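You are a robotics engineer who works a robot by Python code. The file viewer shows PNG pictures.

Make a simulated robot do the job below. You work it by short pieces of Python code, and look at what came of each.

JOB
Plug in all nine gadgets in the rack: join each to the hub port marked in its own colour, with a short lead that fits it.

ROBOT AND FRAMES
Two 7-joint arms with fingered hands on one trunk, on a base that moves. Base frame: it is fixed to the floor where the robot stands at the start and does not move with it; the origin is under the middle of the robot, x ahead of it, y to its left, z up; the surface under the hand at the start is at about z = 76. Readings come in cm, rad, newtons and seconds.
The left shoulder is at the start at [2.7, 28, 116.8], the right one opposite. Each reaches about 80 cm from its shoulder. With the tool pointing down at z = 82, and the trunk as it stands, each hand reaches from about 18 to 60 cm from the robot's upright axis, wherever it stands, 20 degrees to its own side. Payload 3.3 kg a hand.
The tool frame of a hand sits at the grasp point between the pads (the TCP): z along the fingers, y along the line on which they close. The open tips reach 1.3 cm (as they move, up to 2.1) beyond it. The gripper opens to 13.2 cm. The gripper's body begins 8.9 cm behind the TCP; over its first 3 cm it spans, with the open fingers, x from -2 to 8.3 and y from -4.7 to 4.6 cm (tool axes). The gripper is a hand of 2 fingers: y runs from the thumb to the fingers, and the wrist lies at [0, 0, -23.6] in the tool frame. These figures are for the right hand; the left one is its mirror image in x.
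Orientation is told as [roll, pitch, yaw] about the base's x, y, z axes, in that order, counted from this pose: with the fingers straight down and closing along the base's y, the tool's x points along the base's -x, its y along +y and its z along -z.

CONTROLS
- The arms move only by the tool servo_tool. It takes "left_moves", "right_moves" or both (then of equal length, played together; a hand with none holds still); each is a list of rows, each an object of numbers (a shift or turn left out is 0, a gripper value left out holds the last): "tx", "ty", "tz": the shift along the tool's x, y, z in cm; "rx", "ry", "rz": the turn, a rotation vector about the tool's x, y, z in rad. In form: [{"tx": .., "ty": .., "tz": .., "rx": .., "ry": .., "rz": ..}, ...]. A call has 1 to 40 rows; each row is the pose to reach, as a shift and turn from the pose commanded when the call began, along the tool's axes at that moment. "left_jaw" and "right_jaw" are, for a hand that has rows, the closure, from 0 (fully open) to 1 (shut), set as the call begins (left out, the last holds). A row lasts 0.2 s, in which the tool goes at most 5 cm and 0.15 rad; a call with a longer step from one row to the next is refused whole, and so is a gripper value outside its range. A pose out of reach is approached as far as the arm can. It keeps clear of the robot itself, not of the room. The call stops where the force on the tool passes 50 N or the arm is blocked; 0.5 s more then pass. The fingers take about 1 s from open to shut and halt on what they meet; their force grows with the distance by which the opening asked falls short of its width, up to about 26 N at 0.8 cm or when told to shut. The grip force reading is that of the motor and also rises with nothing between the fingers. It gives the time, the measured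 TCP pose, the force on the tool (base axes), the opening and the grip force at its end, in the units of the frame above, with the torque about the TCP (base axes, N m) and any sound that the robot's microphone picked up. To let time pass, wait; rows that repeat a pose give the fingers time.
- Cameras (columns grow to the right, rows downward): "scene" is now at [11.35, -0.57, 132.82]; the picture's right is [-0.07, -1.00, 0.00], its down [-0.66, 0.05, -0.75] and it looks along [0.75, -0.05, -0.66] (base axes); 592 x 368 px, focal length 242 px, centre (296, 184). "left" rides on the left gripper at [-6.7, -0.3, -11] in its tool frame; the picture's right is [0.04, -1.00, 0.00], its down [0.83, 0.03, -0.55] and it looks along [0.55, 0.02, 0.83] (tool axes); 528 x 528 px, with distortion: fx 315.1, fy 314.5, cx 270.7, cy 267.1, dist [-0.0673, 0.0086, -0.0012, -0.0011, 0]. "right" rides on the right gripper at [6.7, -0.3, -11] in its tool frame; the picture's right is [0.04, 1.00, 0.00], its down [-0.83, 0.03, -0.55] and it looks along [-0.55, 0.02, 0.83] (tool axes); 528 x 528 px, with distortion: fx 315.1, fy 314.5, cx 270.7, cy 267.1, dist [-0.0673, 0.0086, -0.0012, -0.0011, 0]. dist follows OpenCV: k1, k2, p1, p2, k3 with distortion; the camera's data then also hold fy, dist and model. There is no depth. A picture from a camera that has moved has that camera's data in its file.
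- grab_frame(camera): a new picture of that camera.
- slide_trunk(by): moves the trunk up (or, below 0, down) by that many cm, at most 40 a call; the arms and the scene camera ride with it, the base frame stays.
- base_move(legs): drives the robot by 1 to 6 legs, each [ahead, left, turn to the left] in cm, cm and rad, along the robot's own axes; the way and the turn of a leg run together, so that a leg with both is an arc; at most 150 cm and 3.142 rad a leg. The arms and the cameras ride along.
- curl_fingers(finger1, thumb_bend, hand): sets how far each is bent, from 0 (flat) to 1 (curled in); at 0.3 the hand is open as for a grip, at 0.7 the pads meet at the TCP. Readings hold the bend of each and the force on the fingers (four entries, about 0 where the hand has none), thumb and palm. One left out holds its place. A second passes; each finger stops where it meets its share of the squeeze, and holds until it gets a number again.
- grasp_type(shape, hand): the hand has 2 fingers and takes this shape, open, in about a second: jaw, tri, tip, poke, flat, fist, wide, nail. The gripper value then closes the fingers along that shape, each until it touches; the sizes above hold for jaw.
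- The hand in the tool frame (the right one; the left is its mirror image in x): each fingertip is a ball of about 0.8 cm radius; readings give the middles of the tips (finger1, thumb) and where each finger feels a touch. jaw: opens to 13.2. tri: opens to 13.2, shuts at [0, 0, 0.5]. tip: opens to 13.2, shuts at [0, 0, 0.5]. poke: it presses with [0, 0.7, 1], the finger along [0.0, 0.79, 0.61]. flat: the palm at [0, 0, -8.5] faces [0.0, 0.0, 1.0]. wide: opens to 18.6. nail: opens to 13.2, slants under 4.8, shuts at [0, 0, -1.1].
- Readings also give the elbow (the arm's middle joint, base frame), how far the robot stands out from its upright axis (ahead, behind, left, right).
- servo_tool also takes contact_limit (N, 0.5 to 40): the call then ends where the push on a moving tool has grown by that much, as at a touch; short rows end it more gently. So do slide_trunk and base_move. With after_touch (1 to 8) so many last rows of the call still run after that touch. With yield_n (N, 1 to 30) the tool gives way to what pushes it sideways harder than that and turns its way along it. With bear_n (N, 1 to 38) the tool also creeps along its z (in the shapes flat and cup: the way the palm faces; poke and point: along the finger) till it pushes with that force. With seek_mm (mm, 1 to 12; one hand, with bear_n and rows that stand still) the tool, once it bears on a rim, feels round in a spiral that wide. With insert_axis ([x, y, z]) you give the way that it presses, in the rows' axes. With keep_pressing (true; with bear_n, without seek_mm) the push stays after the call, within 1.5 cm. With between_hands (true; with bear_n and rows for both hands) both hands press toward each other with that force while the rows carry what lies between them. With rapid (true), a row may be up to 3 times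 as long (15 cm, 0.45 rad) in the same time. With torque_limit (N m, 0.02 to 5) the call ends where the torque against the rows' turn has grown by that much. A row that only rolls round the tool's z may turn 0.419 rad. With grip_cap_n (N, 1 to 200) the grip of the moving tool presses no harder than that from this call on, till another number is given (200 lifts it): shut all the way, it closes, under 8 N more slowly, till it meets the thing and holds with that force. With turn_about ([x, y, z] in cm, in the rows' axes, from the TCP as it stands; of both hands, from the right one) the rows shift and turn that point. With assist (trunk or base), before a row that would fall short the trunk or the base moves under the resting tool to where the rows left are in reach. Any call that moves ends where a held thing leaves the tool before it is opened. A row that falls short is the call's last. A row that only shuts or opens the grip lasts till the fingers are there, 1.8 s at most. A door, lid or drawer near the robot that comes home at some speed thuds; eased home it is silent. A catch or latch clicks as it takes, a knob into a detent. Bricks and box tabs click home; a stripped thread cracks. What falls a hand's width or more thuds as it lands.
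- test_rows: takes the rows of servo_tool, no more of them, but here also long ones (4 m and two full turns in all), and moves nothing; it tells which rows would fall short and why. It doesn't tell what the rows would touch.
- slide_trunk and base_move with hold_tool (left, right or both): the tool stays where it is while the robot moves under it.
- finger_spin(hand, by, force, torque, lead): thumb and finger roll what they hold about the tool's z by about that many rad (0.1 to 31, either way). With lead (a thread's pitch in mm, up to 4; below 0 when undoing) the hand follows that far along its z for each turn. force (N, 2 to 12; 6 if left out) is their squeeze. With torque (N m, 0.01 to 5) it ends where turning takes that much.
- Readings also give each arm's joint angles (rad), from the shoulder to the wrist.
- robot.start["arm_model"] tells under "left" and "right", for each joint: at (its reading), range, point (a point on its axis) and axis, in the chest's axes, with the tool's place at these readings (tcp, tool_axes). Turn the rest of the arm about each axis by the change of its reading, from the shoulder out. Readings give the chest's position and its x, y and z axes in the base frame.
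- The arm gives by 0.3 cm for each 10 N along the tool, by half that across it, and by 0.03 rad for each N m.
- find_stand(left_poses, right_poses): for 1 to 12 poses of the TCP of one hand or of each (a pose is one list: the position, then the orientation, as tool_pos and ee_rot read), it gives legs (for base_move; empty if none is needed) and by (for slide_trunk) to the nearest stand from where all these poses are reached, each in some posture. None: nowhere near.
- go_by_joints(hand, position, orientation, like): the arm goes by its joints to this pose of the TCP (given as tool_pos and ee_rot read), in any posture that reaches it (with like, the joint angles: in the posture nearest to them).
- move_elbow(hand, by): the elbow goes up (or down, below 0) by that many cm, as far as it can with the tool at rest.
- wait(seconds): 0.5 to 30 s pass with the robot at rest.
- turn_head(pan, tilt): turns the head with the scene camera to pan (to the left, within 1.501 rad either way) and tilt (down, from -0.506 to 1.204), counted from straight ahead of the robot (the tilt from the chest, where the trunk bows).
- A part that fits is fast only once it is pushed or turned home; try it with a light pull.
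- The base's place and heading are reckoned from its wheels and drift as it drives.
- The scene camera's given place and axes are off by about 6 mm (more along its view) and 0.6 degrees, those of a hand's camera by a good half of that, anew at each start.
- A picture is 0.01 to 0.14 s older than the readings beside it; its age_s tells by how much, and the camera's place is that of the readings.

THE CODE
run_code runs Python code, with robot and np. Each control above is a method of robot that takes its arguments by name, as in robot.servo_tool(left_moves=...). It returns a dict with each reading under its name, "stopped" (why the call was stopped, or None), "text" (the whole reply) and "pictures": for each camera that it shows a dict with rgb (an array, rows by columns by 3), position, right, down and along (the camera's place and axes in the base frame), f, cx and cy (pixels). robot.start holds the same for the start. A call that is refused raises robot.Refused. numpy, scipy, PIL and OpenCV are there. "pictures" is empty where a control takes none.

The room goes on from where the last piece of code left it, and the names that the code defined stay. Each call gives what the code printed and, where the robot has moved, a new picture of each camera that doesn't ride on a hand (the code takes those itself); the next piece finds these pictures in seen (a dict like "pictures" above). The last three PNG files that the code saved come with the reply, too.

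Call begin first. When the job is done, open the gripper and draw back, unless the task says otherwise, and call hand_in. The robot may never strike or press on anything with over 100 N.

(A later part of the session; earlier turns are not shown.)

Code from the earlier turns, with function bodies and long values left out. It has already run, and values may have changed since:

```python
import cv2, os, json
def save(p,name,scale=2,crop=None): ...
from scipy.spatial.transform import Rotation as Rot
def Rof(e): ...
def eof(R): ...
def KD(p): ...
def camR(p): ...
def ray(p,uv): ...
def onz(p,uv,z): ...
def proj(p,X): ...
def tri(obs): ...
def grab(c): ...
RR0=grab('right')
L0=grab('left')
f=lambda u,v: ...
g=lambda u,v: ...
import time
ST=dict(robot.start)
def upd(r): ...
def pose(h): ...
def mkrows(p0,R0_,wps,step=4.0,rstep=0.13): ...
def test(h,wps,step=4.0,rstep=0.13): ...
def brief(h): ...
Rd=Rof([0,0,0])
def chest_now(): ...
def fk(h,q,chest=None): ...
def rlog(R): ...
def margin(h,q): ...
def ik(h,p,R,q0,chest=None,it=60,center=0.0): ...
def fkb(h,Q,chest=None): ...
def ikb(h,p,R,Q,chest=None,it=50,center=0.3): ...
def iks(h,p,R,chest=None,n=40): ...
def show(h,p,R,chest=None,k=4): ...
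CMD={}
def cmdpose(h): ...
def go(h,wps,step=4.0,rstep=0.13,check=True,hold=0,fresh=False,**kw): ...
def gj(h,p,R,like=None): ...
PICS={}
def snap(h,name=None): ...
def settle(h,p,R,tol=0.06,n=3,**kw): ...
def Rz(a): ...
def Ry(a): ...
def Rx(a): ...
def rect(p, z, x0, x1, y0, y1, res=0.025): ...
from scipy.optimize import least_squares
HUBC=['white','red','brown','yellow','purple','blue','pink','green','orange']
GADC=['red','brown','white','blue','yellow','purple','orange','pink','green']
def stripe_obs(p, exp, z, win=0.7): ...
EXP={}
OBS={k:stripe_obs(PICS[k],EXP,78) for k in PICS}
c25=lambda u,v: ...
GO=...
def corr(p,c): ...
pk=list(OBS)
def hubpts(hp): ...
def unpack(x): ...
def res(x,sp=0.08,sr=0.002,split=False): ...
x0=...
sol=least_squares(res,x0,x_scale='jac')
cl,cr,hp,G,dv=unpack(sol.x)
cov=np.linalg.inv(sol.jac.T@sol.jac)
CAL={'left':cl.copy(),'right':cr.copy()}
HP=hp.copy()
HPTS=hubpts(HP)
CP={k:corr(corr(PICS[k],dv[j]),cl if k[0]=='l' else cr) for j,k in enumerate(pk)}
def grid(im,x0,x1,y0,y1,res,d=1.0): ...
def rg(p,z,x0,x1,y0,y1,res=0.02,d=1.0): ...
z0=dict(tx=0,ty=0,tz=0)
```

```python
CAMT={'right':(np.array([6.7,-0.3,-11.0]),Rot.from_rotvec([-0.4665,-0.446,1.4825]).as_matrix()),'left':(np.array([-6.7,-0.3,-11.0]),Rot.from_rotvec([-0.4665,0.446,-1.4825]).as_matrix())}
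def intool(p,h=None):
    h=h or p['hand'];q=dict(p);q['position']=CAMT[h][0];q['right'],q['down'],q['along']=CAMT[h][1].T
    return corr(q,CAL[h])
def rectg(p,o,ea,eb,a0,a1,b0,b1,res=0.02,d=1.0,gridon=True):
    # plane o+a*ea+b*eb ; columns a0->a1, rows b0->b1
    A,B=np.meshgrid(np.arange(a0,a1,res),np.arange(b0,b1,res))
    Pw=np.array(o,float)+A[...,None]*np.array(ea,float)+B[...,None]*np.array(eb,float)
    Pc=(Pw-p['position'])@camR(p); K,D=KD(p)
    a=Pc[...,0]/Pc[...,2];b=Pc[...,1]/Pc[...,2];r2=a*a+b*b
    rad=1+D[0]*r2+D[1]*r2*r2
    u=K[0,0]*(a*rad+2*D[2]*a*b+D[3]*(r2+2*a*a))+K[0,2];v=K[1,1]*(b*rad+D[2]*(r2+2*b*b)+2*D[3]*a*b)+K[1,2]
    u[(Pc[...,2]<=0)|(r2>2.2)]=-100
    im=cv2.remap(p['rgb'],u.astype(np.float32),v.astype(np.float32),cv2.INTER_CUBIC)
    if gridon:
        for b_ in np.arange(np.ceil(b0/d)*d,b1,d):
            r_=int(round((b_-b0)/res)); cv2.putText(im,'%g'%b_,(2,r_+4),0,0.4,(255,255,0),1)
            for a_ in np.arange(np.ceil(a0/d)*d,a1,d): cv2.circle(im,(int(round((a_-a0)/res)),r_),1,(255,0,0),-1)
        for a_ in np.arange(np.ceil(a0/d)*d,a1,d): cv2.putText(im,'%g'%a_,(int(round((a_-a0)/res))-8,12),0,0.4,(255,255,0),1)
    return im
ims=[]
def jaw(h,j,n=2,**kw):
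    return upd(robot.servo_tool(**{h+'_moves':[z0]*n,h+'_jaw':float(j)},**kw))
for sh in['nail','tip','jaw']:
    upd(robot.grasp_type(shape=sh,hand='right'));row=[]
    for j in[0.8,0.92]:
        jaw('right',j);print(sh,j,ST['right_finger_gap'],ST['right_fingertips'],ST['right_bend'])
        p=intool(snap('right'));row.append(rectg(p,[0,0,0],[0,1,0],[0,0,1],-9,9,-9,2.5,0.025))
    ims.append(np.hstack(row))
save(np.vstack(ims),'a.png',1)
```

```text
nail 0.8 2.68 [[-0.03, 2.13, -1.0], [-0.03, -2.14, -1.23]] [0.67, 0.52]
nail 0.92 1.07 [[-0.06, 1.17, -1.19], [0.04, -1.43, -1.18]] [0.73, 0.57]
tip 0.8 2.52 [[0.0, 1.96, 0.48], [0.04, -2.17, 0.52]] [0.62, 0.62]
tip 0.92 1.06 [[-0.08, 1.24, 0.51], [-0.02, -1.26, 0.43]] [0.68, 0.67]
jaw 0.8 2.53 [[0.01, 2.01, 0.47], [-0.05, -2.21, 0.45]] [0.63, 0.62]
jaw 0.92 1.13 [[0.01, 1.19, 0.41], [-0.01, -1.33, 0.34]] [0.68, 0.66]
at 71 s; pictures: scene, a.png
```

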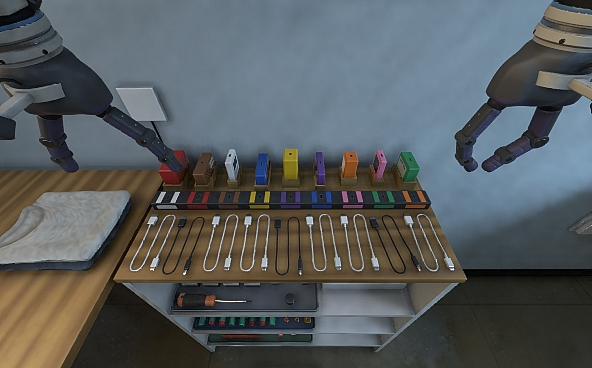

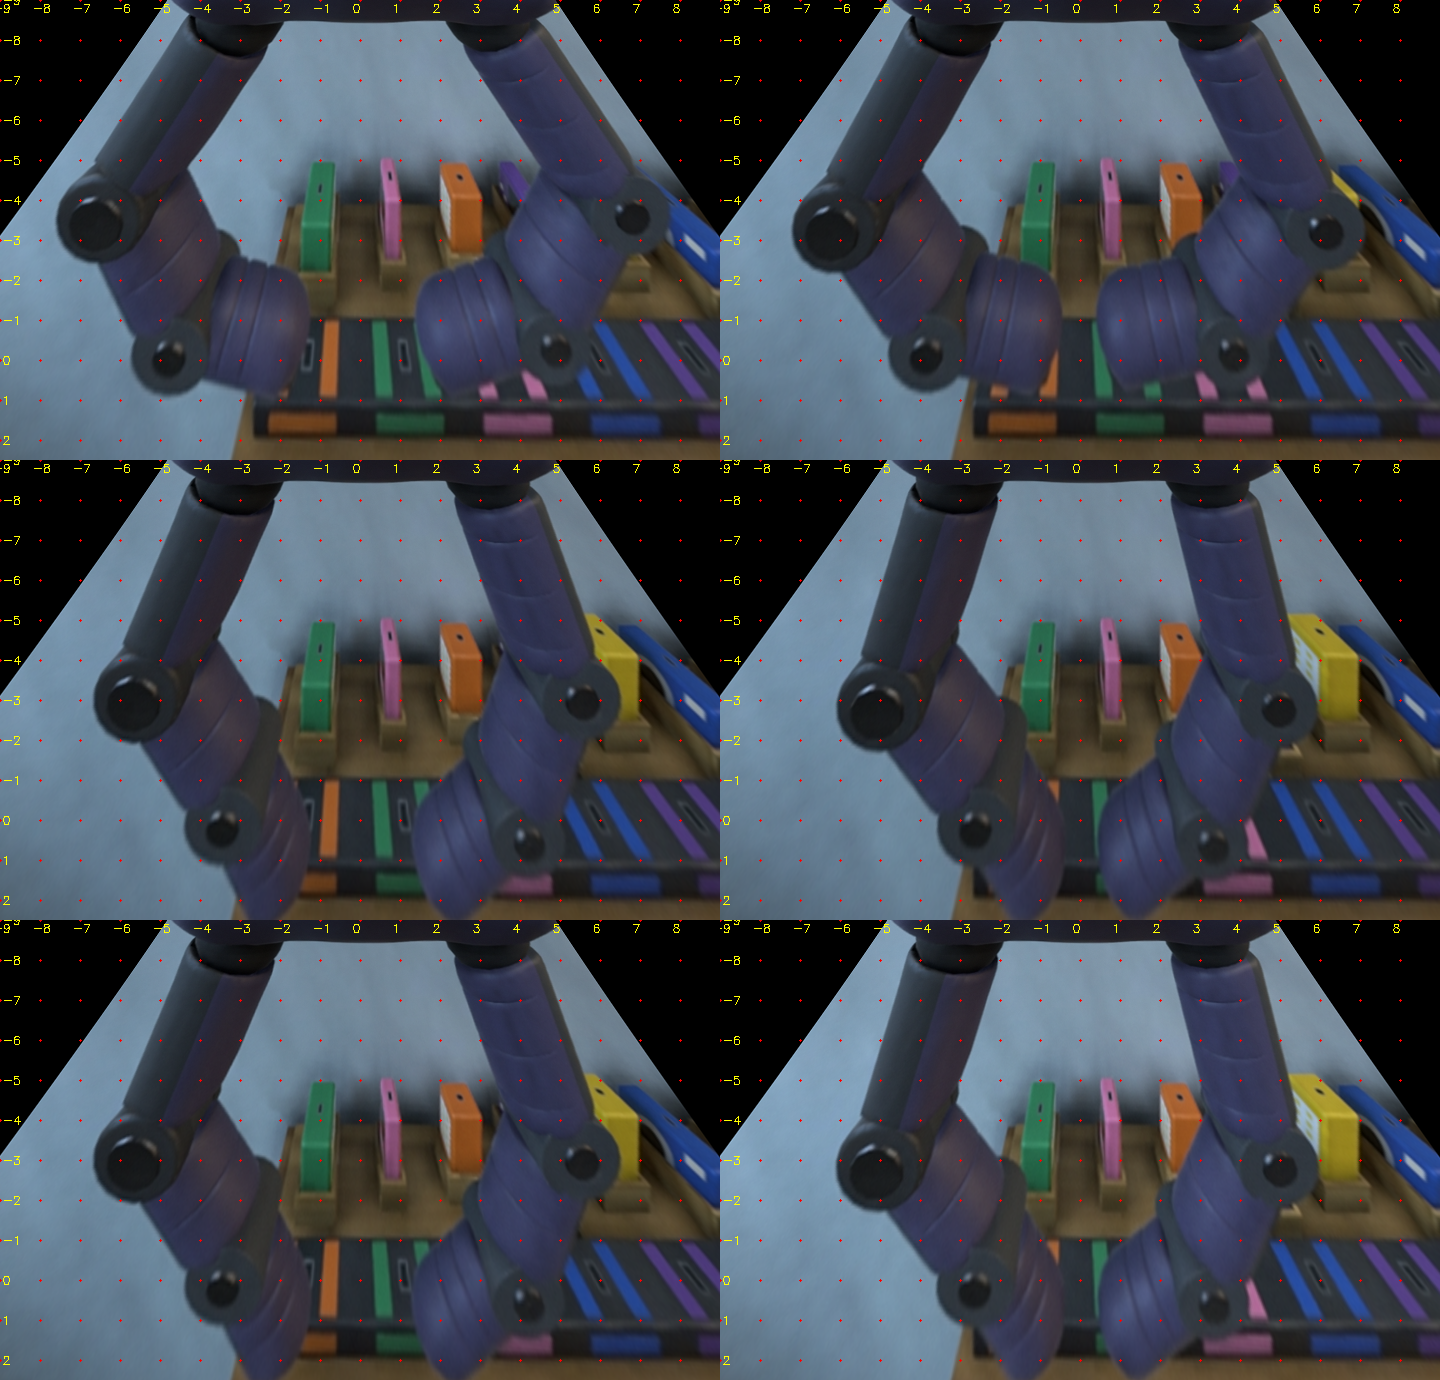

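```python
print('leg',onz(L0,g(470,610),0))
print('column',tri([(CP['l3'],c25(375,36)),(CP['l4'],c25(222,58))]),tri([(CP['r3'],c25(965,40)),(CP['r4'],c25(1130,55))]))
print('wall',[onz(CP[k],c25(*uv),0) for k,uv in [('r1',(100,288)),('r1',(300,290)),('r1',(100,268)),('r4',(100,530)),('r4',(100,510))]])
print('box',tri([(CP['l1'],c25(993,984)),(PICS['l7'],proj(PICS['l7'],[72,39,92]))]))
def chest_at(xb,yb,th,dz):
    bow=0.037-0.0040*dz; c=np.array([1.02-0.07*dz,0,116.87+dz])
    return Rz(th)@c+np.array([xb,yb,0]),Rz(th)@Ry(bow)
def Rzy(z,y):
    z=np.array(z,float);z/=np.linalg.norm(z);y=np.array(y,float);y-=z*(y@z);y/=np.linalg.norm(y);return np.array([np.cross(y,z),y,z]).T
def best(h,p,R,ch):
    o=iks(h,p,R,ch,n=24); return o[0][0] if o else -1
gam=0.55
for dz in[0,-8,-16]:
    ch=chest_at(7,0,0,dz);print('dz',dz)
    ys=[-25,-15,-7,0,7,15,25,33];print('y          ',ys)
    for nm,h,fn in [('Lpick A y0','left',lambda y:([53.5,y,76],Rof([0,0,0]))),('Lpick A pi','left',lambda y:([53.5,y,76],Rof([0,0,np.pi]))),('Lpick s pi','left',lambda y:([43,y,76],Rof([0,0,np.pi]))),
        ('L ho   pi ','left',lambda y:([50,y,90],Rof([0,0,np.pi]))),
        ('R ho opt2 ','right',lambda y:([50,y,90],Rzy([np.cos(gam),np.sin(gam),0],[0,0,-1]))),('R ho opt1 ','right',lambda y:([50,y,90],Rzy([np.cos(.9),np.sin(.9),0],[0,0,1]))),
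        ('R hub     ','right',lambda y:([59.3,y,80],Rof([0,-gam,0]))),('R gad     ','right',lambda y:([67.4,y,87],Rof([0,-gam,0])))]:
        print(nm,np.array([best(h,*fn(y),ch) for y in ys]).round(2))
```

```text
leg [-62.458  40.205   0.   ]
column (array([ 21.459, -17.387,  11.936]), [array([0.1, 0.3]), array([-0.1, -0.3])]) (array([23.803, 13.9  , 22.415]), [array([ 0.1, -0.5]), array([-0.1,  0.5])])
wall [array([ 75.326, -95.851,   0.   ]), array([ 75.336, -69.565,   0.   ]), array([ 72.909, -94.899,   0.   ]), array([ 76.098, -99.757,   0.   ]), array([ 73.278, -98.925,   0.   ])]
box (array([ 37.034,  22.362, 111.677]), [array([-70.1, -14.1]), array([-11160.5,  -1802.1])])
dz 0
y           [-25, -15, -7, 0, 7, 15, 25, 33]
Lpick A y0 [-1.   -1.   -1.   -1.    0.13  0.39  0.4   0.42]
Lpick A pi [-1.   -1.   -1.   -1.    0.13  0.37  0.37  0.37]
Lpick s pi [-1.   -1.   -1.    0.13  0.37  0.39  0.38  0.36]
L ho   pi  [-1.   -1.   -1.    0.03  0.3   0.37  0.32  0.26]
R ho opt2  [ 0.54  0.45  0.29  0.22  0.23  0.25 -1.   -1.  ]
R ho opt1  [ 0.79  0.65  0.63  0.68  0.77  0.51  0.14 -1.  ]
R hub      [ 0.51  0.47  0.38  0.24  0.   -1.   -1.   -1.  ]
R gad      [ 0.5   0.44  0.3   0.09 -1.   -1.   -1.   -1.  ]
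dz -8
y           [-25, -15, -7, 0, 7, 15, 25, 33]
Lpick A y0 [-1.   -1.   -1.   -1.    0.22  0.37  0.35  0.33]
Lpick A pi [-1.   -1.   -1.   -1.    0.22  0.36  0.34  0.3 ]
Lpick s pi [-1.   -1.   -1.    0.15  0.38  0.42  0.34  0.28]
L ho   pi  [-1.   -1.   -1.    0.03  0.3   0.36  0.28  0.2 ]
R ho opt2  [ 0.25  0.18  0.16  0.15  0.16  0.17 -1.   -1.  ]
R ho opt1  [ 0.52  0.38  0.37  0.43  0.55  0.54  0.2  -1.  ]
R hub      [ 0.42  0.38  0.34  0.17 -1.   -1.   -1.   -1.  ]
R gad      [ 0.41  0.39  0.28  0.07 -1.   -1.   -1.   -1.  ]
dz -16
y           [-25, -15, -7, 0, 7, 15, 25, 33]
Lpick A y0 [-1.   -1.   -1.   -1.    0.24  0.36  0.31  0.12]
Lpick A pi [-1.   -1.   -1.   -1.    0.24  0.35  0.3   0.25]
Lpick s pi [-1.   -1.   -1.    0.18  0.41  0.4   0.32  0.22]
L ho   pi  [-1.   -1.   -1.    0.01  0.24  0.33  0.23  0.14]
R ho opt2  [ 0.04 -1.    0.03  0.17  0.35  0.15 -1.   -1.  ]
R ho opt1  [ 0.34  0.19  0.17  0.23  0.37  0.56  0.22 -1.  ]
R hub      [ 0.36  0.37  0.35  0.14 -1.   -1.   -1.   -1.  ]
R gad      [ 0.36  0.36  0.24  0.   -1.   -1.   -1.   -1.  ]
at 71 s; pictures: none, as the robot has not moved
```

```python
from scipy.ndimage import map_coordinates
Wt={'th':0.0,'t':np.zeros(3)}
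def toW(p,R=None):
    Rw=Rz(Wt['th']); pw=Rw@np.array(p,float)+Wt['t']
    return pw if R is None else (pw,Rw@R)
def toO(p,R):
    Rw=Rz(Wt['th']); return Rw.T@(np.array(p,float)-Wt['t']),Rw.T@R
def pose(h): return toW(ST[h+'_tool_pos'],Rof(ST[h+'_ee_rot']))
def chest_now(): return toW(ST['chest position'],np.array(ST['chest axes'],float).T)
def base_now():
    b=ST['robot x, y, heading']; p=toW([b[0],b[1],0]); return np.array([p[0],p[1],b[2]+Wt['th']])
def gj(h,p,R,like=None):
    kw={} if like is None else dict(like=[float(x) for x in like]); p,R=toO(p,R)
    r=upd(robot.go_by_joints(hand=h,position=[float(x) for x in p],orientation=[float(x) for x in eof(R)],**kw)); CMD.pop(h,None)
    if r['stopped']: print('STOPPED',r['stopped'])
    return r
CAL['scene']=np.zeros(6)
def snap(h,name=None):
    p=grab(h); pw,Rw=toW(p['position'],camR(p)); p['position']=pw;p['right'],p['down'],p['along']=Rw.T
    p=corr(p,CAL[h]); p['hand']=h
    if name: PICS[name]=p
    return p
def toolof(p):
    # tool pose implied by the (corrected) camera pose
    q=intool(p); R=camR(p)@camR(q).T; return p['position']-R@q['position'],R
def projv(p,X):
    Pc=(X-p['position'])@camR(p); K,D=KD(p)
    a=Pc[...,0]/Pc[...,2];b=Pc[...,1]/Pc[...,2];r2=a*a+b*b
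    rad=1+D[0]*r2+D[1]*r2*r2
    u=K[0,0]*(a*rad+2*D[2]*a*b+D[3]*(r2+2*a*a))+K[0,2];v=K[1,1]*(b*rad+D[2]*(r2+2*b*b)+2*D[3]*a*b)+K[1,2]
    u=np.where((Pc[...,2]<=1)|(r2>2.0),-1000,u)
    return np.stack([u,v],-1)
def sample(p,X):
    uv=projv(p,X);H,W_=p['rgb'].shape[:2]
    ok=(uv[...,0]>1)&(uv[...,0]<W_-2)&(uv[...,1]>1)&(uv[...,1]<H-2)
    v=np.stack([map_coordinates(p['rgb'][...,c].astype(float),[uv[...,1].clip(0,H-1),uv[...,0].clip(0,W_-1)],order=1) for c in range(3)],-1)
    return v,ok
SCOL={}
for i in range(9):
    k='l1' if i<4 else 'r2'; SCOL[i]=sample(CP[k],HPTS[(i,0)][None])[0][0]
print(SCOL)
SW,SL=0.625,1.85
def edge_pts():
    E=[];N=[];C=[]
    for (i,s),c in HPTS.items():
        for a in np.linspace(-1.4,1.4,5):
            for sg in(-1,1): E.append(c+[a,sg*SW,0]);N.append([0,sg,0]);C.append(i)
        for a in(-0.25,0.25):
            for sg in(-1,1): E.append(c+[sg*SL,a,0]);N.append([sg,0,0]);C.append(i)
    return np.array(E),np.array(N,float),np.array(C)
def edge_obs(p,rng_=0.45):
    E,N,C=edge_pts(); s=np.linspace(-rng_,rng_,37)
    V,ok=sample(p,E[:,None]+N[:,None]*s[None,:,None]); out=[]
    for j in np.where(ok.all(1))[0]:
        v=V[j]; ci=v[:4].mean(0); co=v[np.argmin(v.sum(1)[18:])+18] if abs(N[j][0])>0.5 else v[-4:].mean(0)
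        ref=SCOL[C[j]]
        if ci@ref/np.linalg.norm(ci)/np.linalg.norm(ref)<0.985 or not 0.6<np.linalg.norm(ci)/np.linalg.norm(ref)<1.6: continue
        if co.max()>85 or np.ptp(co)>28: continue
        d=ci-co
        if np.linalg.norm(d)<25: continue
        a=(v-co)@d/(d@d); k=np.argmax(a<0.5)
        if k<2: continue
        sc=s[k-1]+(a[k-1]-0.5)/(a[k-1]-a[k])*(s[1]-s[0])
        out.append((j,sc,projv(p,E[j]+N[j]*sc)))
    idx=np.array([o[0] for o in out],int)
    return E[idx],N[idx],np.array([o[1] for o in out]),np.array([o[2] for o in out]).reshape(-1,2)
def edge_res(q,E,N,uv):
    a=projv(q,E);b=projv(q,E+0.1*np.cross(N,[0,0,1]));t=b-a;t/=np.linalg.norm(t,axis=1)[:,None]
    d=uv-a; return d[:,0]*t[:,1]-d[:,1]*t[:,0]
for k in['r1','r3','l1','l4']:
    E,N,s,uv=edge_obs(CP[k]); print(k,len(s),[np.median(s[(N==n).all(1)]).round(3) for n in([1,0,0],[-1,0,0],[0,1,0],[0,-1,0])],s.std())
SC=[]
for pan,tilt in[(0.45,0.8),(-0.45,0.8),(0,0.5),(0.0,1.15),(0,0.8)]:
    upd(robot.turn_head(pan=pan,tilt=tilt));upd(robot.wait(seconds=0.5));SC.append(snap('scene'))
save(np.vstack([rect(p,78.45,56,62.5,-36,38,0.05) for p in SC]),'c.png',1)
```

```text
{0: array([162.407, 162.407, 166.407]), 1: array([122.325,  39.905,  37.951]), 2: array([83.527, 58.618, 45.09 ]), 3: array([149.922, 128.817,  37.817]), 4: array([ 80.143,  61.056, 126.414]), 5: array([ 38.279,  73.647, 151.593]), 6: array([164.876,  99.592, 142.   ]), 7: array([ 46.485, 111.977,  81.485]), 8: array([157.899,  94.757,  54.724])}
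r1 121 [np.float64(-0.017), np.float64(-0.032), np.float64(-0.008), np.float64(-0.004)] 0.012508735559588145
r3 113 [np.float64(-0.051), np.float64(-0.019), np.float64(-0.012), np.float64(-0.002)] 0.02124734083692702
l1 137 [np.float64(-0.011), np.float64(-0.037), np.float64(-0.006), np.float64(-0.004)] 0.014306947307011757
l4 110 [np.float64(-0.021), np.float64(-0.031), np.float64(-0.003), np.float64(-0.006)] 0.019175542203020896
at 81 s; pictures: scene, c.png
```

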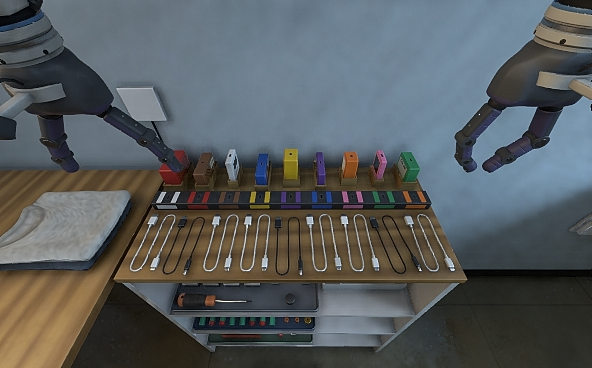

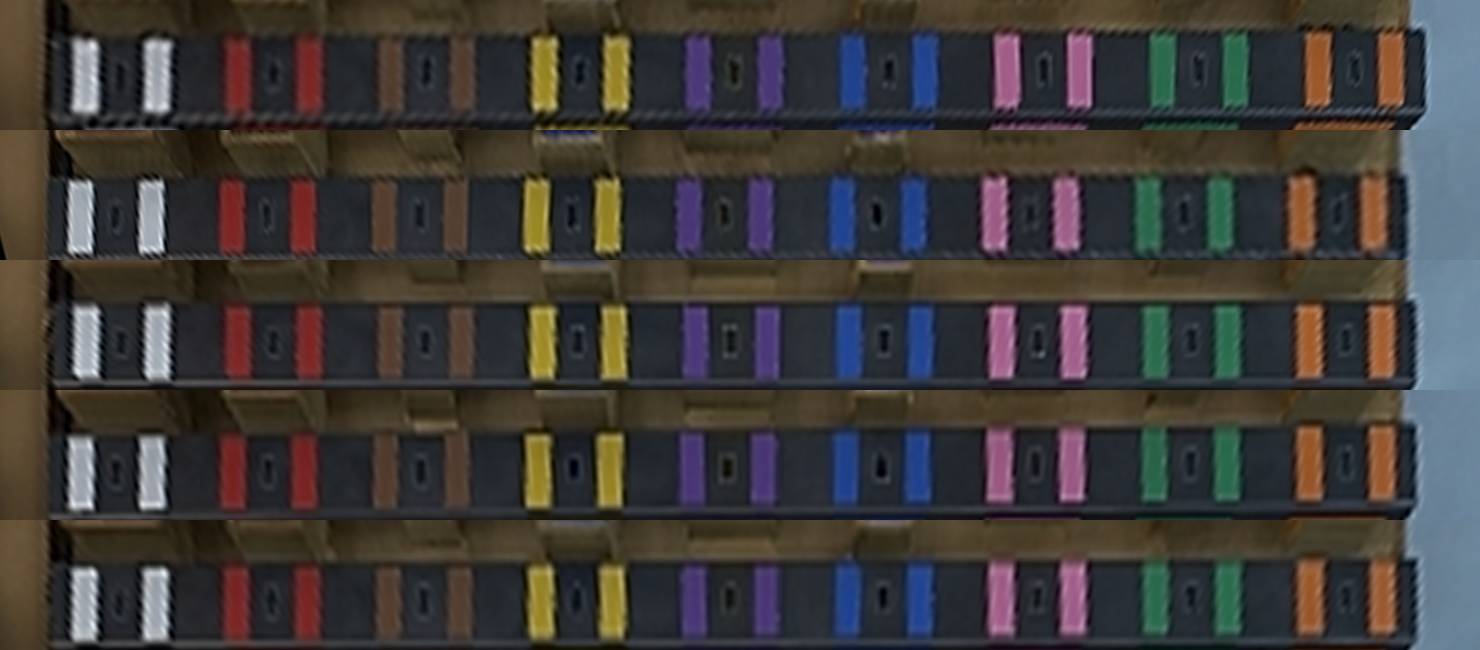

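```python
SW,SL=0.62,1.825
def shiftcam(p,dx,dy,dth=0.0,dz=0.0,c=np.array([59.3,2,0])):
    q=dict(p);R=Rz(dth);q['position']=R@(p['position']-c)+c+[dx,dy,dz];q['right'],q['down'],q['along']=(R@camR(p)).T;return q
def coarse(p,rng_=2.0,ths=(-0.02,-0.01,0,0.01,0.02)):
    pts=[];ref=[];sg=[]
    for (i,s),c in HPTS.items():
        for a in(-1.5,-0.75,0,0.75,1.5):
            for b in(-0.35,0.35): pts.append(c+[a,b,0]);ref.append(SCOL[i]);sg.append(1)
            for b in(-0.95,0.95): pts.append(c+[a,b,0]);ref.append(SCOL[i]);sg.append(-1)
        pts.append(c+[2.2,0,0]);ref.append(SCOL[i]);sg.append(-1)
        pts.append(c+[-2.2,0,0]);ref.append(SCOL[i]);sg.append(-1)
    pts=np.array(pts);ref=np.array(ref);sg=np.array(sg);c=np.array([59.3,2,0])
    g_=np.arange(-rng_,rng_+1e-6,0.15);DX,DY=np.meshgrid(g_,g_);D=np.stack([DX.ravel(),DY.ravel(),0*DX.ravel()],1)
    bestv=(-1e9,)
    for th in ths:
        X=((pts[None]-c-D[:,None])@Rz(th))+c
        v,ok=sample(p,X)
        sim=np.exp(-(np.linalg.norm(v-ref,axis=-1)/np.linalg.norm(ref,axis=-1)/0.35)**2)*ok
        sc=(sim*sg).sum(1)-0.3*np.linalg.norm(D,axis=1)-20*abs(th);j=sc.argmax()
        if sc[j]>bestv[0]: bestv=(sc[j],D[j,0],D[j,1],th)
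    return bestv
def fitcam(p,sp=0.1,sr=0.002,q0=None,it=2):
    q=q0 or p
    for i in range(it):
        E,N,s,uv=edge_obs(q)
        if len(s)<12: return None,None,len(s)
        f_=lambda x:np.r_[edge_res(corr(p,x),E,N,uv)/0.5,x[:3]/sp,x[3:]/sr]
        Rp=camR(p);x0=np.r_[Rp.T@(q['position']-p['position']),rlog(Rp.T@camR(q))]
        so=least_squares(f_,x0,loss='soft_l1',x_scale=[1,1,1,.02,.02,.02]);q=corr(p,so.x)
    return q,so.x,(len(s),float(np.median(np.abs(edge_res(q,E,N,uv)))))
obs=[]
for p in SC:
    b=coarse(p);q,x,inf=fitcam(p,0.6,0.012,shiftcam(p,b[1],b[2],b[3]));print(np.array(b),x,inf);obs.append(edge_obs(q))
def f_(x):
    dv_=x[6:].reshape(-1,6)
    return np.concatenate([edge_res(corr(corr(p,d),x[:6]),o[0],o[1],o[3])/0.5 for p,o,d in zip(SC,obs,dv_)]+[x[:3]/.6,x[3:6]/.012,(dv_/np.array([.08]*3+[.002]*3)).ravel()])
so=least_squares(f_,np.zeros(36),loss='soft_l1',x_scale='jac');print(so.x[:6],so.x[6:].reshape(-1,6))
CAL['scene']=so.x[:6].copy()
def fitW(ps,rng_=2.0,verbose=True):
    obs=[]
    for p in ps:
        b=coarse(p,rng_)
        if b[0]<12: continue
        q,x,inf=fitcam(p,1.0,0.02,shiftcam(p,b[1],b[2],b[3]))
        if q is None or inf[0]<25: continue
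        obs.append((p,edge_obs(q),b))
    if not obs: print('no localisation');return None
    def f_(x):
        dv_=x[3:].reshape(-1,6)
        return np.concatenate([edge_res(corr(shiftcam(p,*x[:3]),d),o[0],o[1],o[3])/0.5 for (p,o,b),d in zip(obs,dv_)]+[(dv_/np.array([[.08]*3+[.002]*3 if p['hand']!='scene' else [.1]*3+[.003]*3 for p,o,b in obs])).ravel(),[x[2]/0.02]])
    b=obs[0][2]
    so=least_squares(f_,np.r_[b[1:],np.zeros(6*len(obs))],loss='soft_l1',x_scale='jac')
    if verbose: print('W corr',so.x[:3],[(p['hand'],len(o[0])) for p,o,b in obs])
    return so.x[:3]
def applyW(x):
    c=np.array([59.3,2,0]);R=Rz(x[2])
    Wt['t']=R@(Wt['t']-c)+c+[x[0],x[1],0];Wt['th']+=x[2]
    for h in list(CMD): CMD[h]=(R@(CMD[h][0]-c)+c+[x[0],x[1],0],R@CMD[h][1])
def localize(cams=('scene','left','right'),rng_=2.0):
    x=fitW([snap(c) for c in cams],rng_)
    if x is not None: applyW(x)
    return x
t=time.time()
for c in('scene','left','right'): fitW([snap(c)])
print(time.time()-t)
```

```text
[145.027   0.55    0.85    0.   ] [-0.115 -0.268  0.326  0.006 -0.006  0.003] (235, 0.08603620084197579)
[116.662   1.15    0.25    0.   ] [-0.123 -0.4    0.236  0.004 -0.007  0.003] (238, 0.07554754449752625)
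[127.053   1.      0.7     0.   ] [-0.185 -0.764  0.488 -0.002 -0.006  0.004] (236, 0.08485815580540272)
[143.327   0.85    0.55   -0.01 ] [-0.079 -0.374  0.23   0.005 -0.007  0.003] (231, 0.09656865230801344)
[130.478   0.85    0.7     0.   ] [-0.228 -0.46   0.276  0.004 -0.005  0.006] (227, 0.08782828568162876)
[-0.119 -0.335  0.28   0.005 -0.007  0.004] [[ 0.016  0.004  0.038 -0.     0.    -0.   ]
 [ 0.009 -0.001 -0.042 -0.    -0.001 -0.   ]
 [-0.018 -0.011  0.034  0.     0.     0.   ]
 [ 0.013  0.011 -0.03   0.    -0.    -0.001]
 [-0.024 -0.008  0.005  0.     0.     0.002]]
W corr [ 0.058  0.009 -0.003] [('scene', 228)]
W corr [-0.019  0.139 -0.   ] [('left', 161)]
W corr [-0.032  0.096 -0.002] [('right', 85)]
6.995532512664795
at 81 s; pictures: none, as the robot has not moved
```

```python
Aguess=[(34.8,'l1'),(27.6,'l1'),(19.6,'l1'),(12,'l2'),(4.8,'l2'),(-3.3,'r2'),(-11,'r2'),(-17.8,'r1'),(-26.2,'r1')]
ims=[rg(CP[k],76.8,50.5,56.5,round(y)-2.5,round(y)+2.5,0.02) for y,k in Aguess]
ims=[i[:300,:250] for i in ims]
save(np.vstack([np.hstack(ims[:5]),np.hstack(ims[5:]+[ims[0]*0])]),'a.png',1.2)
print('A9 top',tri([(CP['r1'],c25(556,207)),(CP['r4'],c25(551,660)),(CP['r2'],c25(122,205))]))
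print('A7 top',tri([(CP['r1'],c25(1031,235)),(CP['r4'],c25(1005,680)),(CP['r2'],c25(602,214)),(CP['r3'],c25(592,665))]))
```

```text
A9 top (array([ 53.66 , -26.237,  76.351]), [array([-0.2,  0.2]), array([ 0.3, -0.1]), array([-0.1, -0.1])])
A7 top (array([ 53.673, -10.815,  76.467]), [array([-0.2,  0.2]), array([ 0.4, -0.7]), array([-0.3,  0.2]), array([0.1, 0.4])])
at 81 s; pictures: a.png
```

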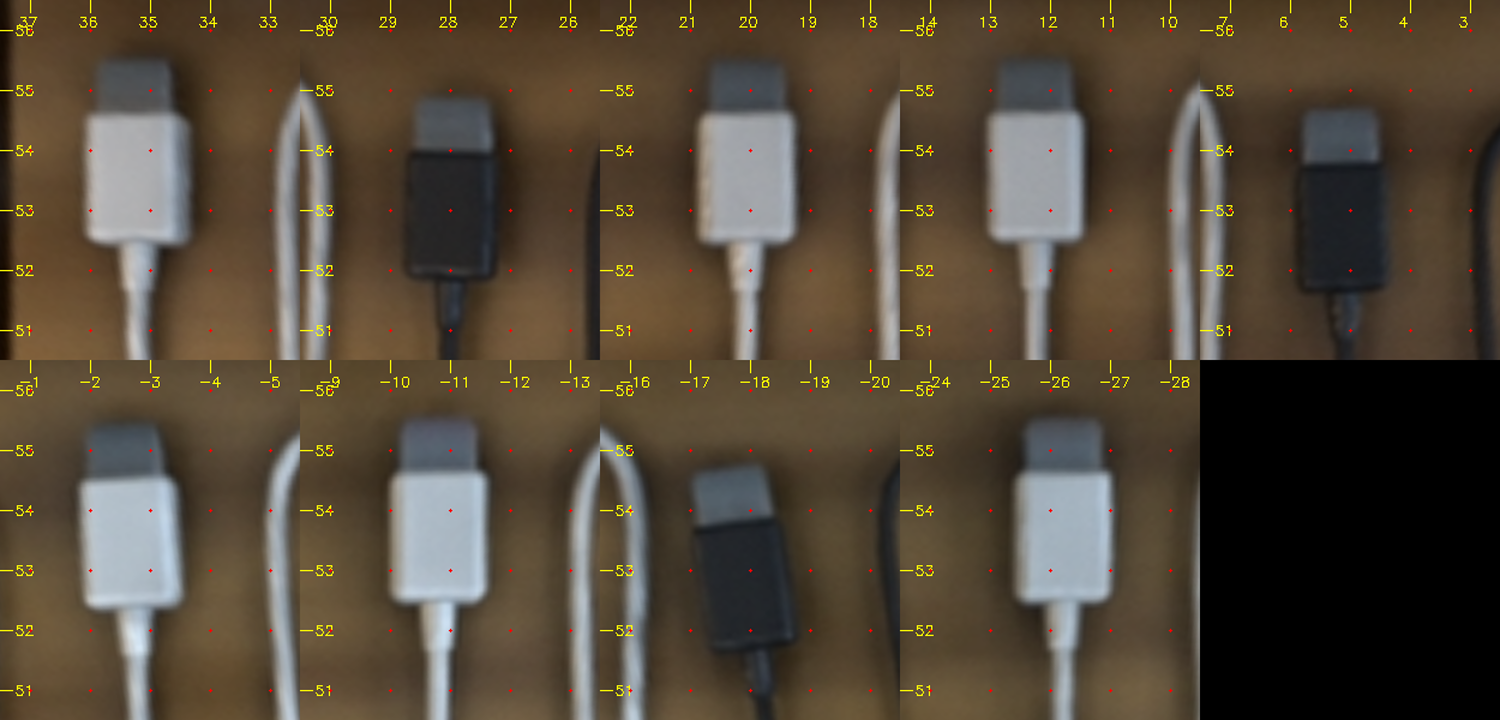

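```python
AP={1:(53.6,35.25,0),2:(52.97,28.0,-0.02),3:(53.6,20.08,0),4:(53.6,12.25,0),5:(52.75,5.12,0.03),6:(53.5,-2.67,0.04),7:(53.6,-10.82,0),8:(52.8,-17.9,0.15),9:(53.6,-26.22,0)}
upd(robot.slide_trunk(by=8));CMD.clear();print(ST['chest position'],ST['trunk travel left (down, up)'])
ch=chest_now()
for xh,zh in[(48,90),(53,90),(50,86),(50,95)]:
  for yh in(-6,-12):
    for sg in(1,-1):
        print(xh,yh,zh,sg,np.array([best('left',[xh,yh,zh],Rzy([np.cos(a),-np.sin(a),0],[0,0,sg]),ch) for a in(0.3,0.55,0.8,1.05,1.3,1.57)]).round(2))
show('left',[50,-10,90],Rzy([np.cos(.9),-np.sin(.9),0],[0,0,1]));show('left',[50,-10,90],Rzy([np.cos(.9),-np.sin(.9),0],[0,0,-1]))
show('left',[59.3,8,81],Rof([0,-gam,0])@Rz(np.pi));show('left',[67.3,8,87],Rof([0,-gam,0])@Rz(np.pi))
show('right',[53.6,-11,76],Rof([0,0,0]))
```

```text
[8.02, 0.09, 116.71] [-45.0, 31.1]
48 -6 90 1 [0.26 0.53 0.7  0.76 0.89 0.81]
48 -6 90 -1 [0.14 0.16 0.42 0.67 0.85 0.81]
48 -12 90 1 [0.09 0.33 0.56 0.68 0.71 0.59]
48 -12 90 -1 [0.08 0.2  0.44 0.67 0.71 0.63]
53 -6 90 1 [0.27 0.55 0.7  0.82 0.81 0.67]
53 -6 90 -1 [0.13 0.36 0.6  0.81 0.81 0.67]
53 -12 90 1 [0.08 0.35 0.54 0.63 0.62 0.49]
53 -12 90 -1 [0.11 0.36 0.54 0.63 0.63 0.49]
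50 -6 86 1 [0.26 0.52 0.72 0.8  0.8  0.68]
50 -6 86 -1 [0.14 0.31 0.52 0.74 0.8  0.68]
50 -12 86 1 [0.06 0.33 0.51 0.62 0.62 0.49]
50 -12 86 -1 [0.08 0.34 0.52 0.62 0.62 0.5 ]
50 -6 95 1 [0.24 0.52 0.6  0.68 0.86 0.83]
50 -6 95 -1 [0.17 0.14 0.46 0.68 0.86 0.83]
50 -12 95 1 [0.09 0.34 0.57 0.7  0.73 0.65]
50 -12 95 -1 [0.04 0.18 0.49 0.71 0.73 0.66]
left [50, -10, 90] [ 1.571  0.    -2.471]
     0.68 [ 0.688  0.276 -1.547  1.64   0.504 -0.211  0.655] [27.176 33.298 93.964]
     0.57 [ 0.342  0.172 -1.007  1.663  0.072 -0.144  0.342] [19.88  30.692 89.495]
left [50, -10, 90] [-1.571  0.     0.671]
     0.6 [ 0.791  0.272 -1.704  1.629  0.62  -0.249 -2.401] [29.12  33.198 95.581]
     0.0 [ 0.016 -0.256 -0.302  1.632 -0.592 -0.239  3.002] [11.814 19.899 88.751]
left [59.3, 8, 81] [0.    0.55  3.142]
     0.38 [ 0.723 -0.025 -0.593  1.392 -0.85  -1.494 -0.131] [29.888 25.769 95.806]
     0.36 [ 0.62  -0.038 -0.722  1.48   0.11  -1.531 -0.958] [27.416 25.109 93.741]
     0.36 [ 1.536  0.041 -1.859  1.324 -1.106 -0.523  1.249] [ 38.68   26.54  113.958]
     0.13 [ 1.11   0.072 -1.097  1.242 -1.335 -1.06   0.758] [ 35.929  27.657 104.013]
left [67.3, 8, 87] [0.    0.55  3.142]
     0.34 [ 1.236 -0.058 -0.828  0.824 -1.097 -1.084  0.208] [ 37.29   24.298 108.102]
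     0.33 [ 1.54  -0.064 -1.585  0.799 -1.132 -0.444  0.766] [ 38.415  23.388 114.855]
     0.24 [ 0.905 -0.16  -0.498  1.11  -0.179 -1.466 -0.872] [ 33.035  22.109 100.29 ]
right [53.6, -11, 76] [0. 0. 0.]
     0.3 [ 1.554 -0.101 -2.113  0.856 -1.117  0.302  1.041] [ 38.232 -22.637 113.832]
     0.18 [ 0.695 -0.218 -0.416  1.117  0.382 -1.82  -1.484] [ 28.968 -20.562  96.086]
     0.17 [ 0.675 -0.234 -0.236  1.14  -0.167 -1.82  -1.081] [ 28.684 -20.575  95.819]
at 82 s; pictures: scene
```

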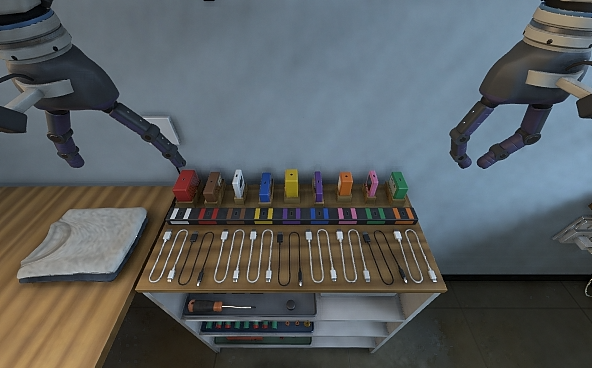

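```python
def shape(h,s): return upd(robot.grasp_type(shape=s,hand=h))
def tips(h): return np.array(ST[h+'_fingertips'])
def mark(im,uv,col=(255,0,0),r=4):
    for u in np.atleast_2d(uv): cv2.drawMarker(im,(int(round(u[0])),int(round(u[1]))),col,cv2.MARKER_CROSS,2*r,1)
def view(p,X,half=90,scale=4,marks=None):
    u=projv(p,np.array(X,float));H,W_=p['rgb'].shape[:2]
    x0=int(np.clip(u[0]-half,0,W_-2*half));y0=int(np.clip(u[1]-half,0,H-2*half))
    im=cv2.resize(p['rgb'][y0:y0+2*half,x0:x0+2*half],None,fx=scale,fy=scale,interpolation=cv2.INTER_CUBIC)
    if marks is not None:
        for m,col in marks: mark(im,(projv(p,np.atleast_2d(np.array(m,float)))-[x0,y0]+.5)*scale-.5,col)
    return im
shape('right','nail');jaw('right',0.8)
go('right',[([50,-13,92],Rd),([54.0,-10.82,80],Rd)],hold=2);print(settle('right',[54.0,-10.82,80],Rd,tol=0.12));brief('right');print(tips('right'),ST['right_joint angles'])
p=snap('right');q,x,inf=fitcam(p);print(x,inf,toolof(p)[0],toolof(q)[0] if q else None)
save(p,'a.png',2)
save(rg(q or p,76.7,50,58,-16,-6,0.0125),'b.png',1)
```

```text
[-0.07  0.05 -0.03]
right t 89.0 pos [54.07, -10.87, 80.03] rot [-0.001, 0.001, 0.001] F [0.0, 0.7, 0.4] gap 2.86 gf 0.0 stop None
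[[ 0.    2.17 -1.11]
 [ 0.03 -2.28 -1.06]] [1.712, -0.079, -2.204, 1.026, -1.051, 0.408, 1.18]
[-0.027 -0.003  0.034 -0.    -0.002  0.001] (56, 0.13119958309254132) [ 54.068 -10.921  80.099] [ 54.091 -10.975  80.071]
at 89 s; pictures: scene, a.png, b.png
```

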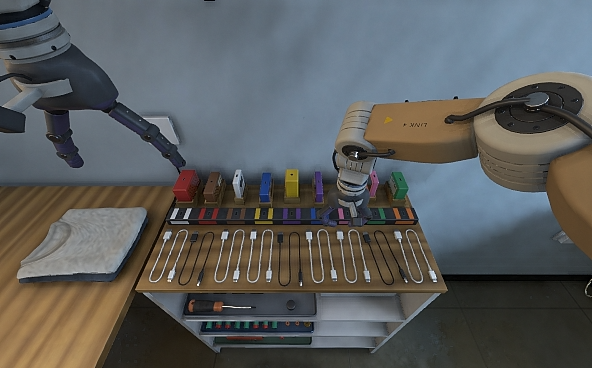

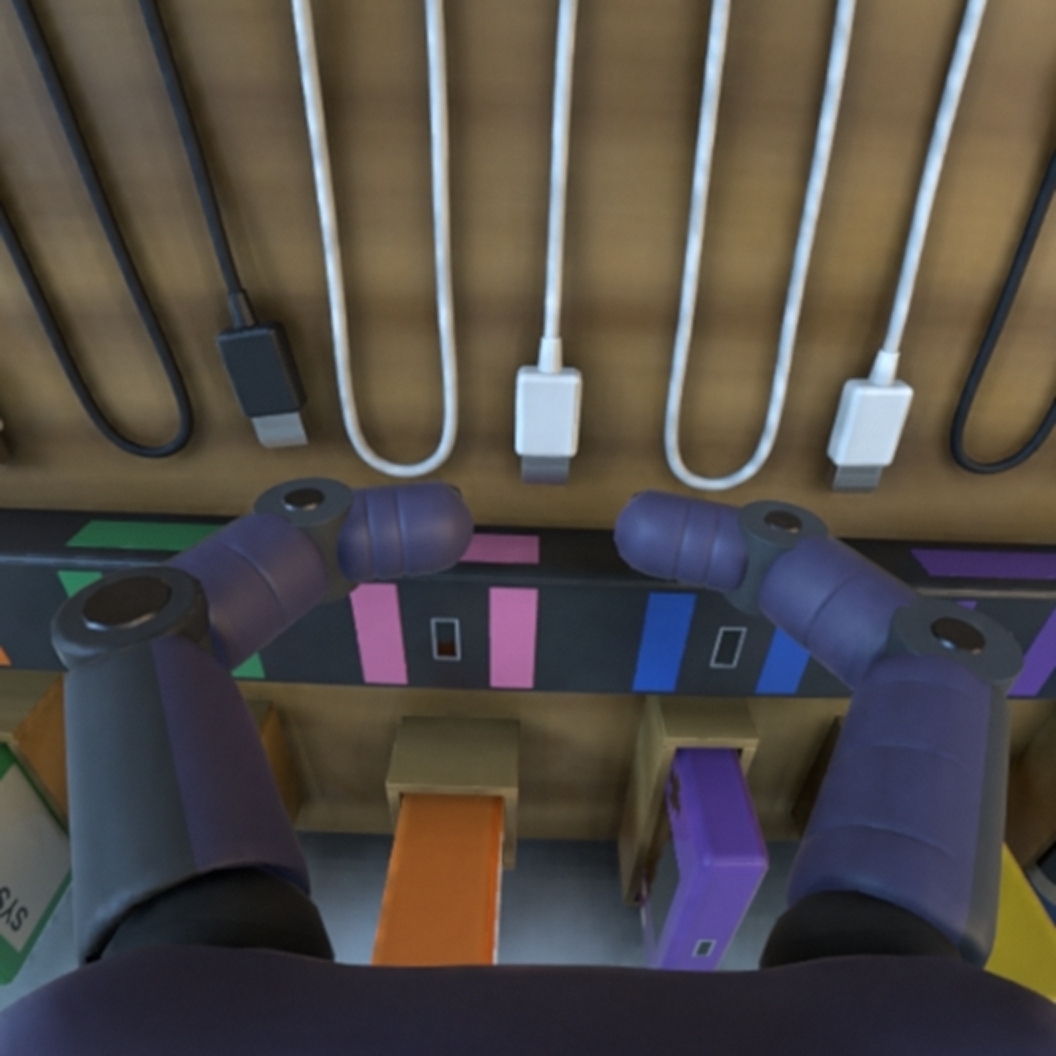

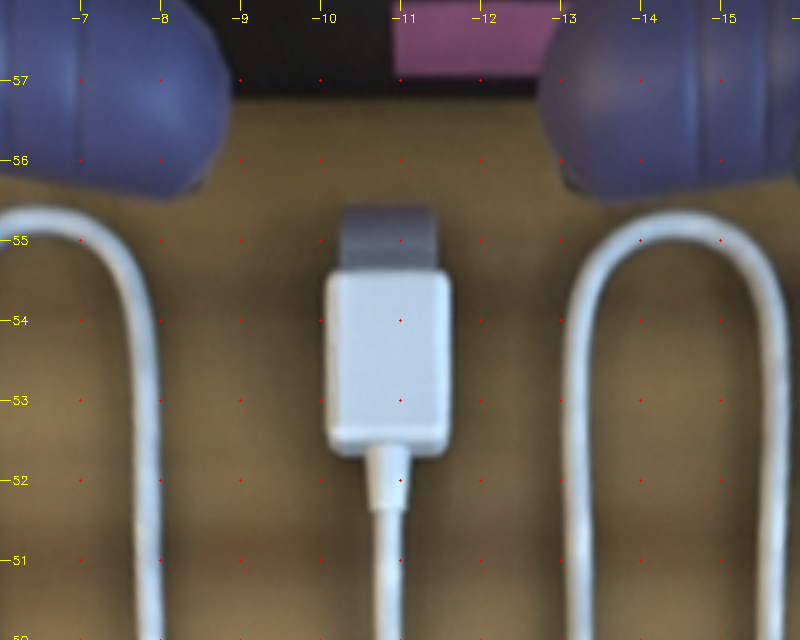

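```python
jaw('right',0.82)
go('right',([53.95,-10.78,76.6],Rd),step=1.2,contact_limit=4);brief('right')
r=upd(robot.servo_tool(right_moves=[z0]*5,bear_n=3));brief('right');print(r['text'].split('\n')[0:3],tips('right'),ST['right_finger forces']);CMD.pop('right',None)
p1=snap('right')
r=upd(robot.servo_tool(right_moves=[z0]*5,bear_n=3,right_jaw=1.0,grip_cap_n=5));brief('right');print(r['text'])
p2=snap('right')
X=pose('right')[0]
save(np.hstack([view(p1,X),view(p2,X)]),'a.png',1)
```

```text
right t 91.6 pos [54.0, -10.93, 76.64] rot [-0.001, 0.002, 0.001] F [0.5, 0.7, 0.0] gap 2.25 gf 0.0 stop None
right t 92.9 pos [54.0, -10.88, 76.06] rot [-0.001, 0.002, 0.001] F [-0.8, 0.6, -0.7] gap 2.25 gf 0.0 stop None
['clock: 92.9', 'left_tool_pos: [44.89, 24.94, 110.13]', 'left_ee_rot: [0.003, 0.099, -3.14]'] [[ 0.02  1.86 -1.09]
 [-0.04 -1.94 -1.2 ]] [0.0, 0.0, 0.0, 0.1, 0.1, 0.0]
right t 95.1 pos [53.98, -10.97, 76.16] rot [-0.003, 0.001, 0.001] F [0.1, -0.3, 3.4] gap 1.03 gf 4.8 stop None
clock: 95.1
left_tool_pos: [44.91, 24.96, 110.11]
left_ee_rot: [0.003, 0.099, -3.14]
left_wrist_force: [0.2, 0.2, -0.3]
left_mean force: [0.06, -0.03, 0.12]
left_moment: [-0.01, 0.0, -0.01]
left_finger_gap: 13.2
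left_gripper_force: 0.2
left_shape: nail
left_bend: [0.3, 0.3]
left_finger forces: [0.1, 0.0, 0.0, 0.0, 0.1, 0.0]
left_fingertips: [[0.04, 7.39, 0.48], [0.0, -7.53, 0.58]]
left_joint angles: [2.529, 0.504, -1.979, 1.787, -1.463, 0.695, 1.169]
left_elbow: [26.75, 39.85, 137.46]
right_tool_pos: [53.98, -10.97, 76.16]
right_ee_rot: [-0.003, 0.001, 0.001]
right_wrist_force: [0.1, -0.3, 3.4]
right_mean force: [-0.04, -0.2, 2.73]
right_moment: [-0.01, 0.04, 0.0]
right_finger_gap: 1.03
right_gripper_force: 4.8
right_shape: nail
right_bend: [0.73, 0.56]
right_finger forces: [4.0, 0.0, 0.0, 0.0, 5.2, 0.0]
right_fingertips: [[-0.08, 1.07, -1.03], [-0.02, -1.42, -1.27]]
right_touch: [[0.03, 0.67, -0.49], [-0.04, -0.9, -0.57]]
right_joint angles: [1.613, -0.11, -2.243, 0.934, -1.004, 0.384, 1.155]
right_elbow: [38.53, -22.56, 115.24]
right joints allow a turn about the tool's z of: [2.443, -4.363]
trunk travel left (down, up): [-45.0, 31.1]
robot x, y, heading: [6.97, 0.15, -0.001]
stands out: [51.7, 28.3, 46.8, 33.7]
chest position: [8.05, 0.22, 116.73]
chest axes: [[0.9993, 0.0003, -0.0372], [-0.0004, 1.0, -0.0009], [0.0372, 0.0009, 0.9993]]
head pan, tilt: [0.002, 0.799]
at 95 s; pictures: scene, a.png
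```

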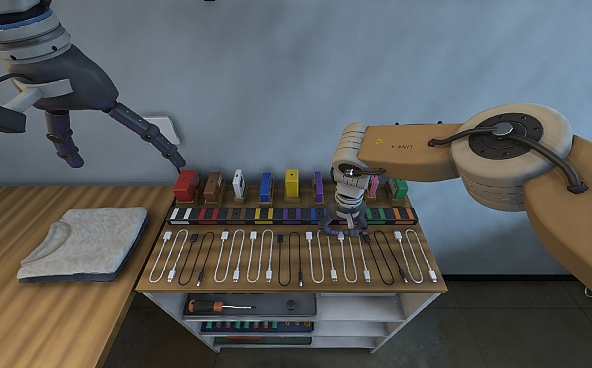

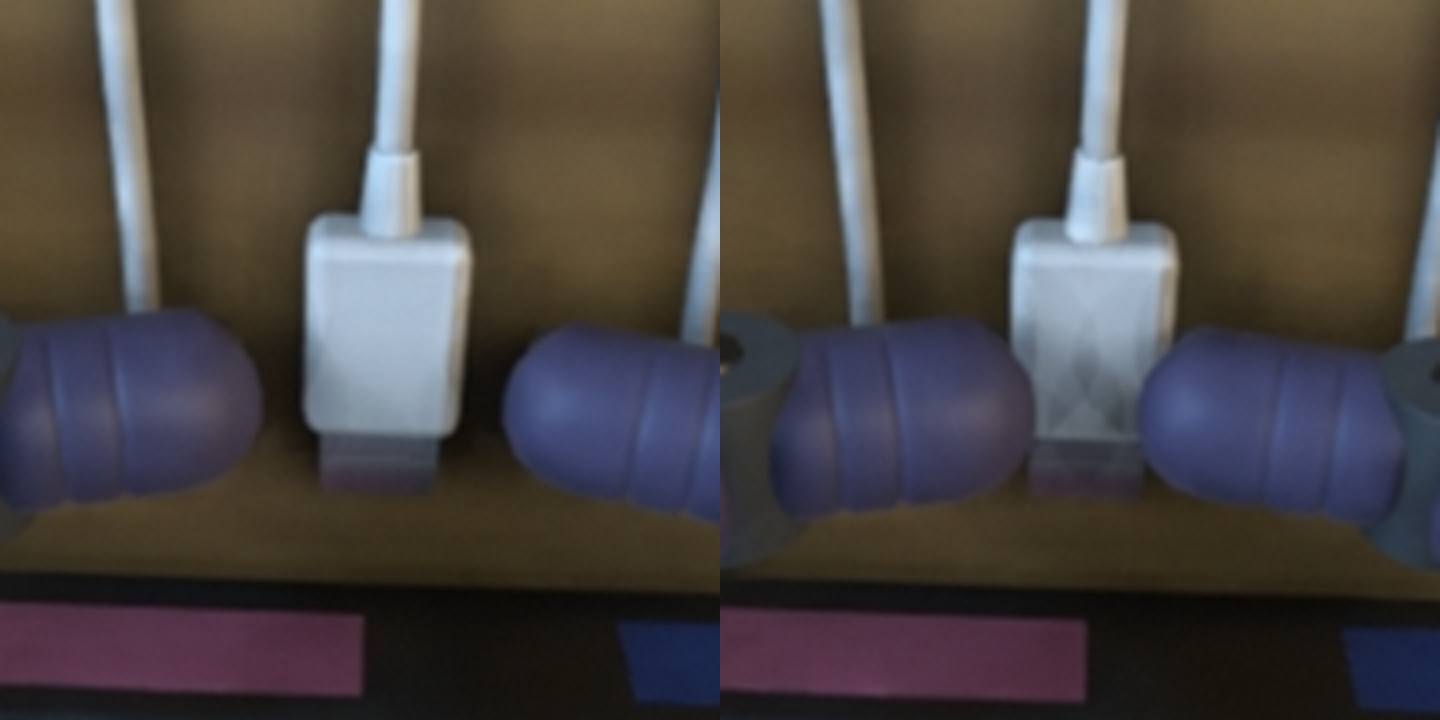

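```python
def rel(h,d,n=1,**kw):
    # world-axis shift relative to the commanded pose
    R=pose(h)[1];t=R.T@np.array(d,float)
    rows=[dict(tx=float(t[0]*(i+1)/n),ty=float(t[1]*(i+1)/n),tz=float(t[2]*(i+1)/n)) for i in range(n)]+[dict(tx=float(t[0]),ty=float(t[1]),tz=float(t[2]))]*kw.pop('hold',0)
    r=upd(robot.servo_tool(**{h+'_moves':rows},**kw));CMD.pop(h,None)
    if r['stopped']: print('STOPPED',r['stopped'])
    return r
rel('right',[0,0.05,0.3],hold=1,right_jaw=0.8);jaw('right',0.82);brief('right')
for i in range(2):
    r=upd(robot.servo_tool(right_moves=[z0]*10,bear_n=3));brief('right');print(ST['right_mean force'],tips('right'),ST['right_finger forces'],r.get('right_touch'))
p1=snap('right');X=pose('right')[0]
save(view(p1,X),'a.png',1)
```

```text
right t 96.5 pos [53.87, -10.74, 76.27] rot [-0.001, 0.002, 0.001] F [0.0, -0.5, -0.7] gap 2.5 gf 0.1 stop None
right t 98.7 pos [53.96, -10.85, 75.7] rot [-0.003, 0.001, 0.001] F [0.3, 0.0, 4.3] gap 2.5 gf 0.1 stop None
[-0.18, -0.17, 1.47] [[ 0.03  2.03 -1.12]
 [-0.02 -1.98 -1.31]] [0.0, 0.1, 0.1, 0.0, 0.0, 0.0] None
right t 100.9 pos [53.95, -10.8, 75.75] rot [-0.003, 0.001, 0.001] F [-0.1, -0.3, 1.9] gap 2.5 gf 0.1 stop None
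[0.12, 0.0, 3.26] [[ 0.03  2.03 -1.12]
 [ 0.03 -2.08 -1.12]] [0.0, 0.1, 0.1, 0.1, 0.0, 0.0] None
at 101 s; pictures: scene, a.png
```

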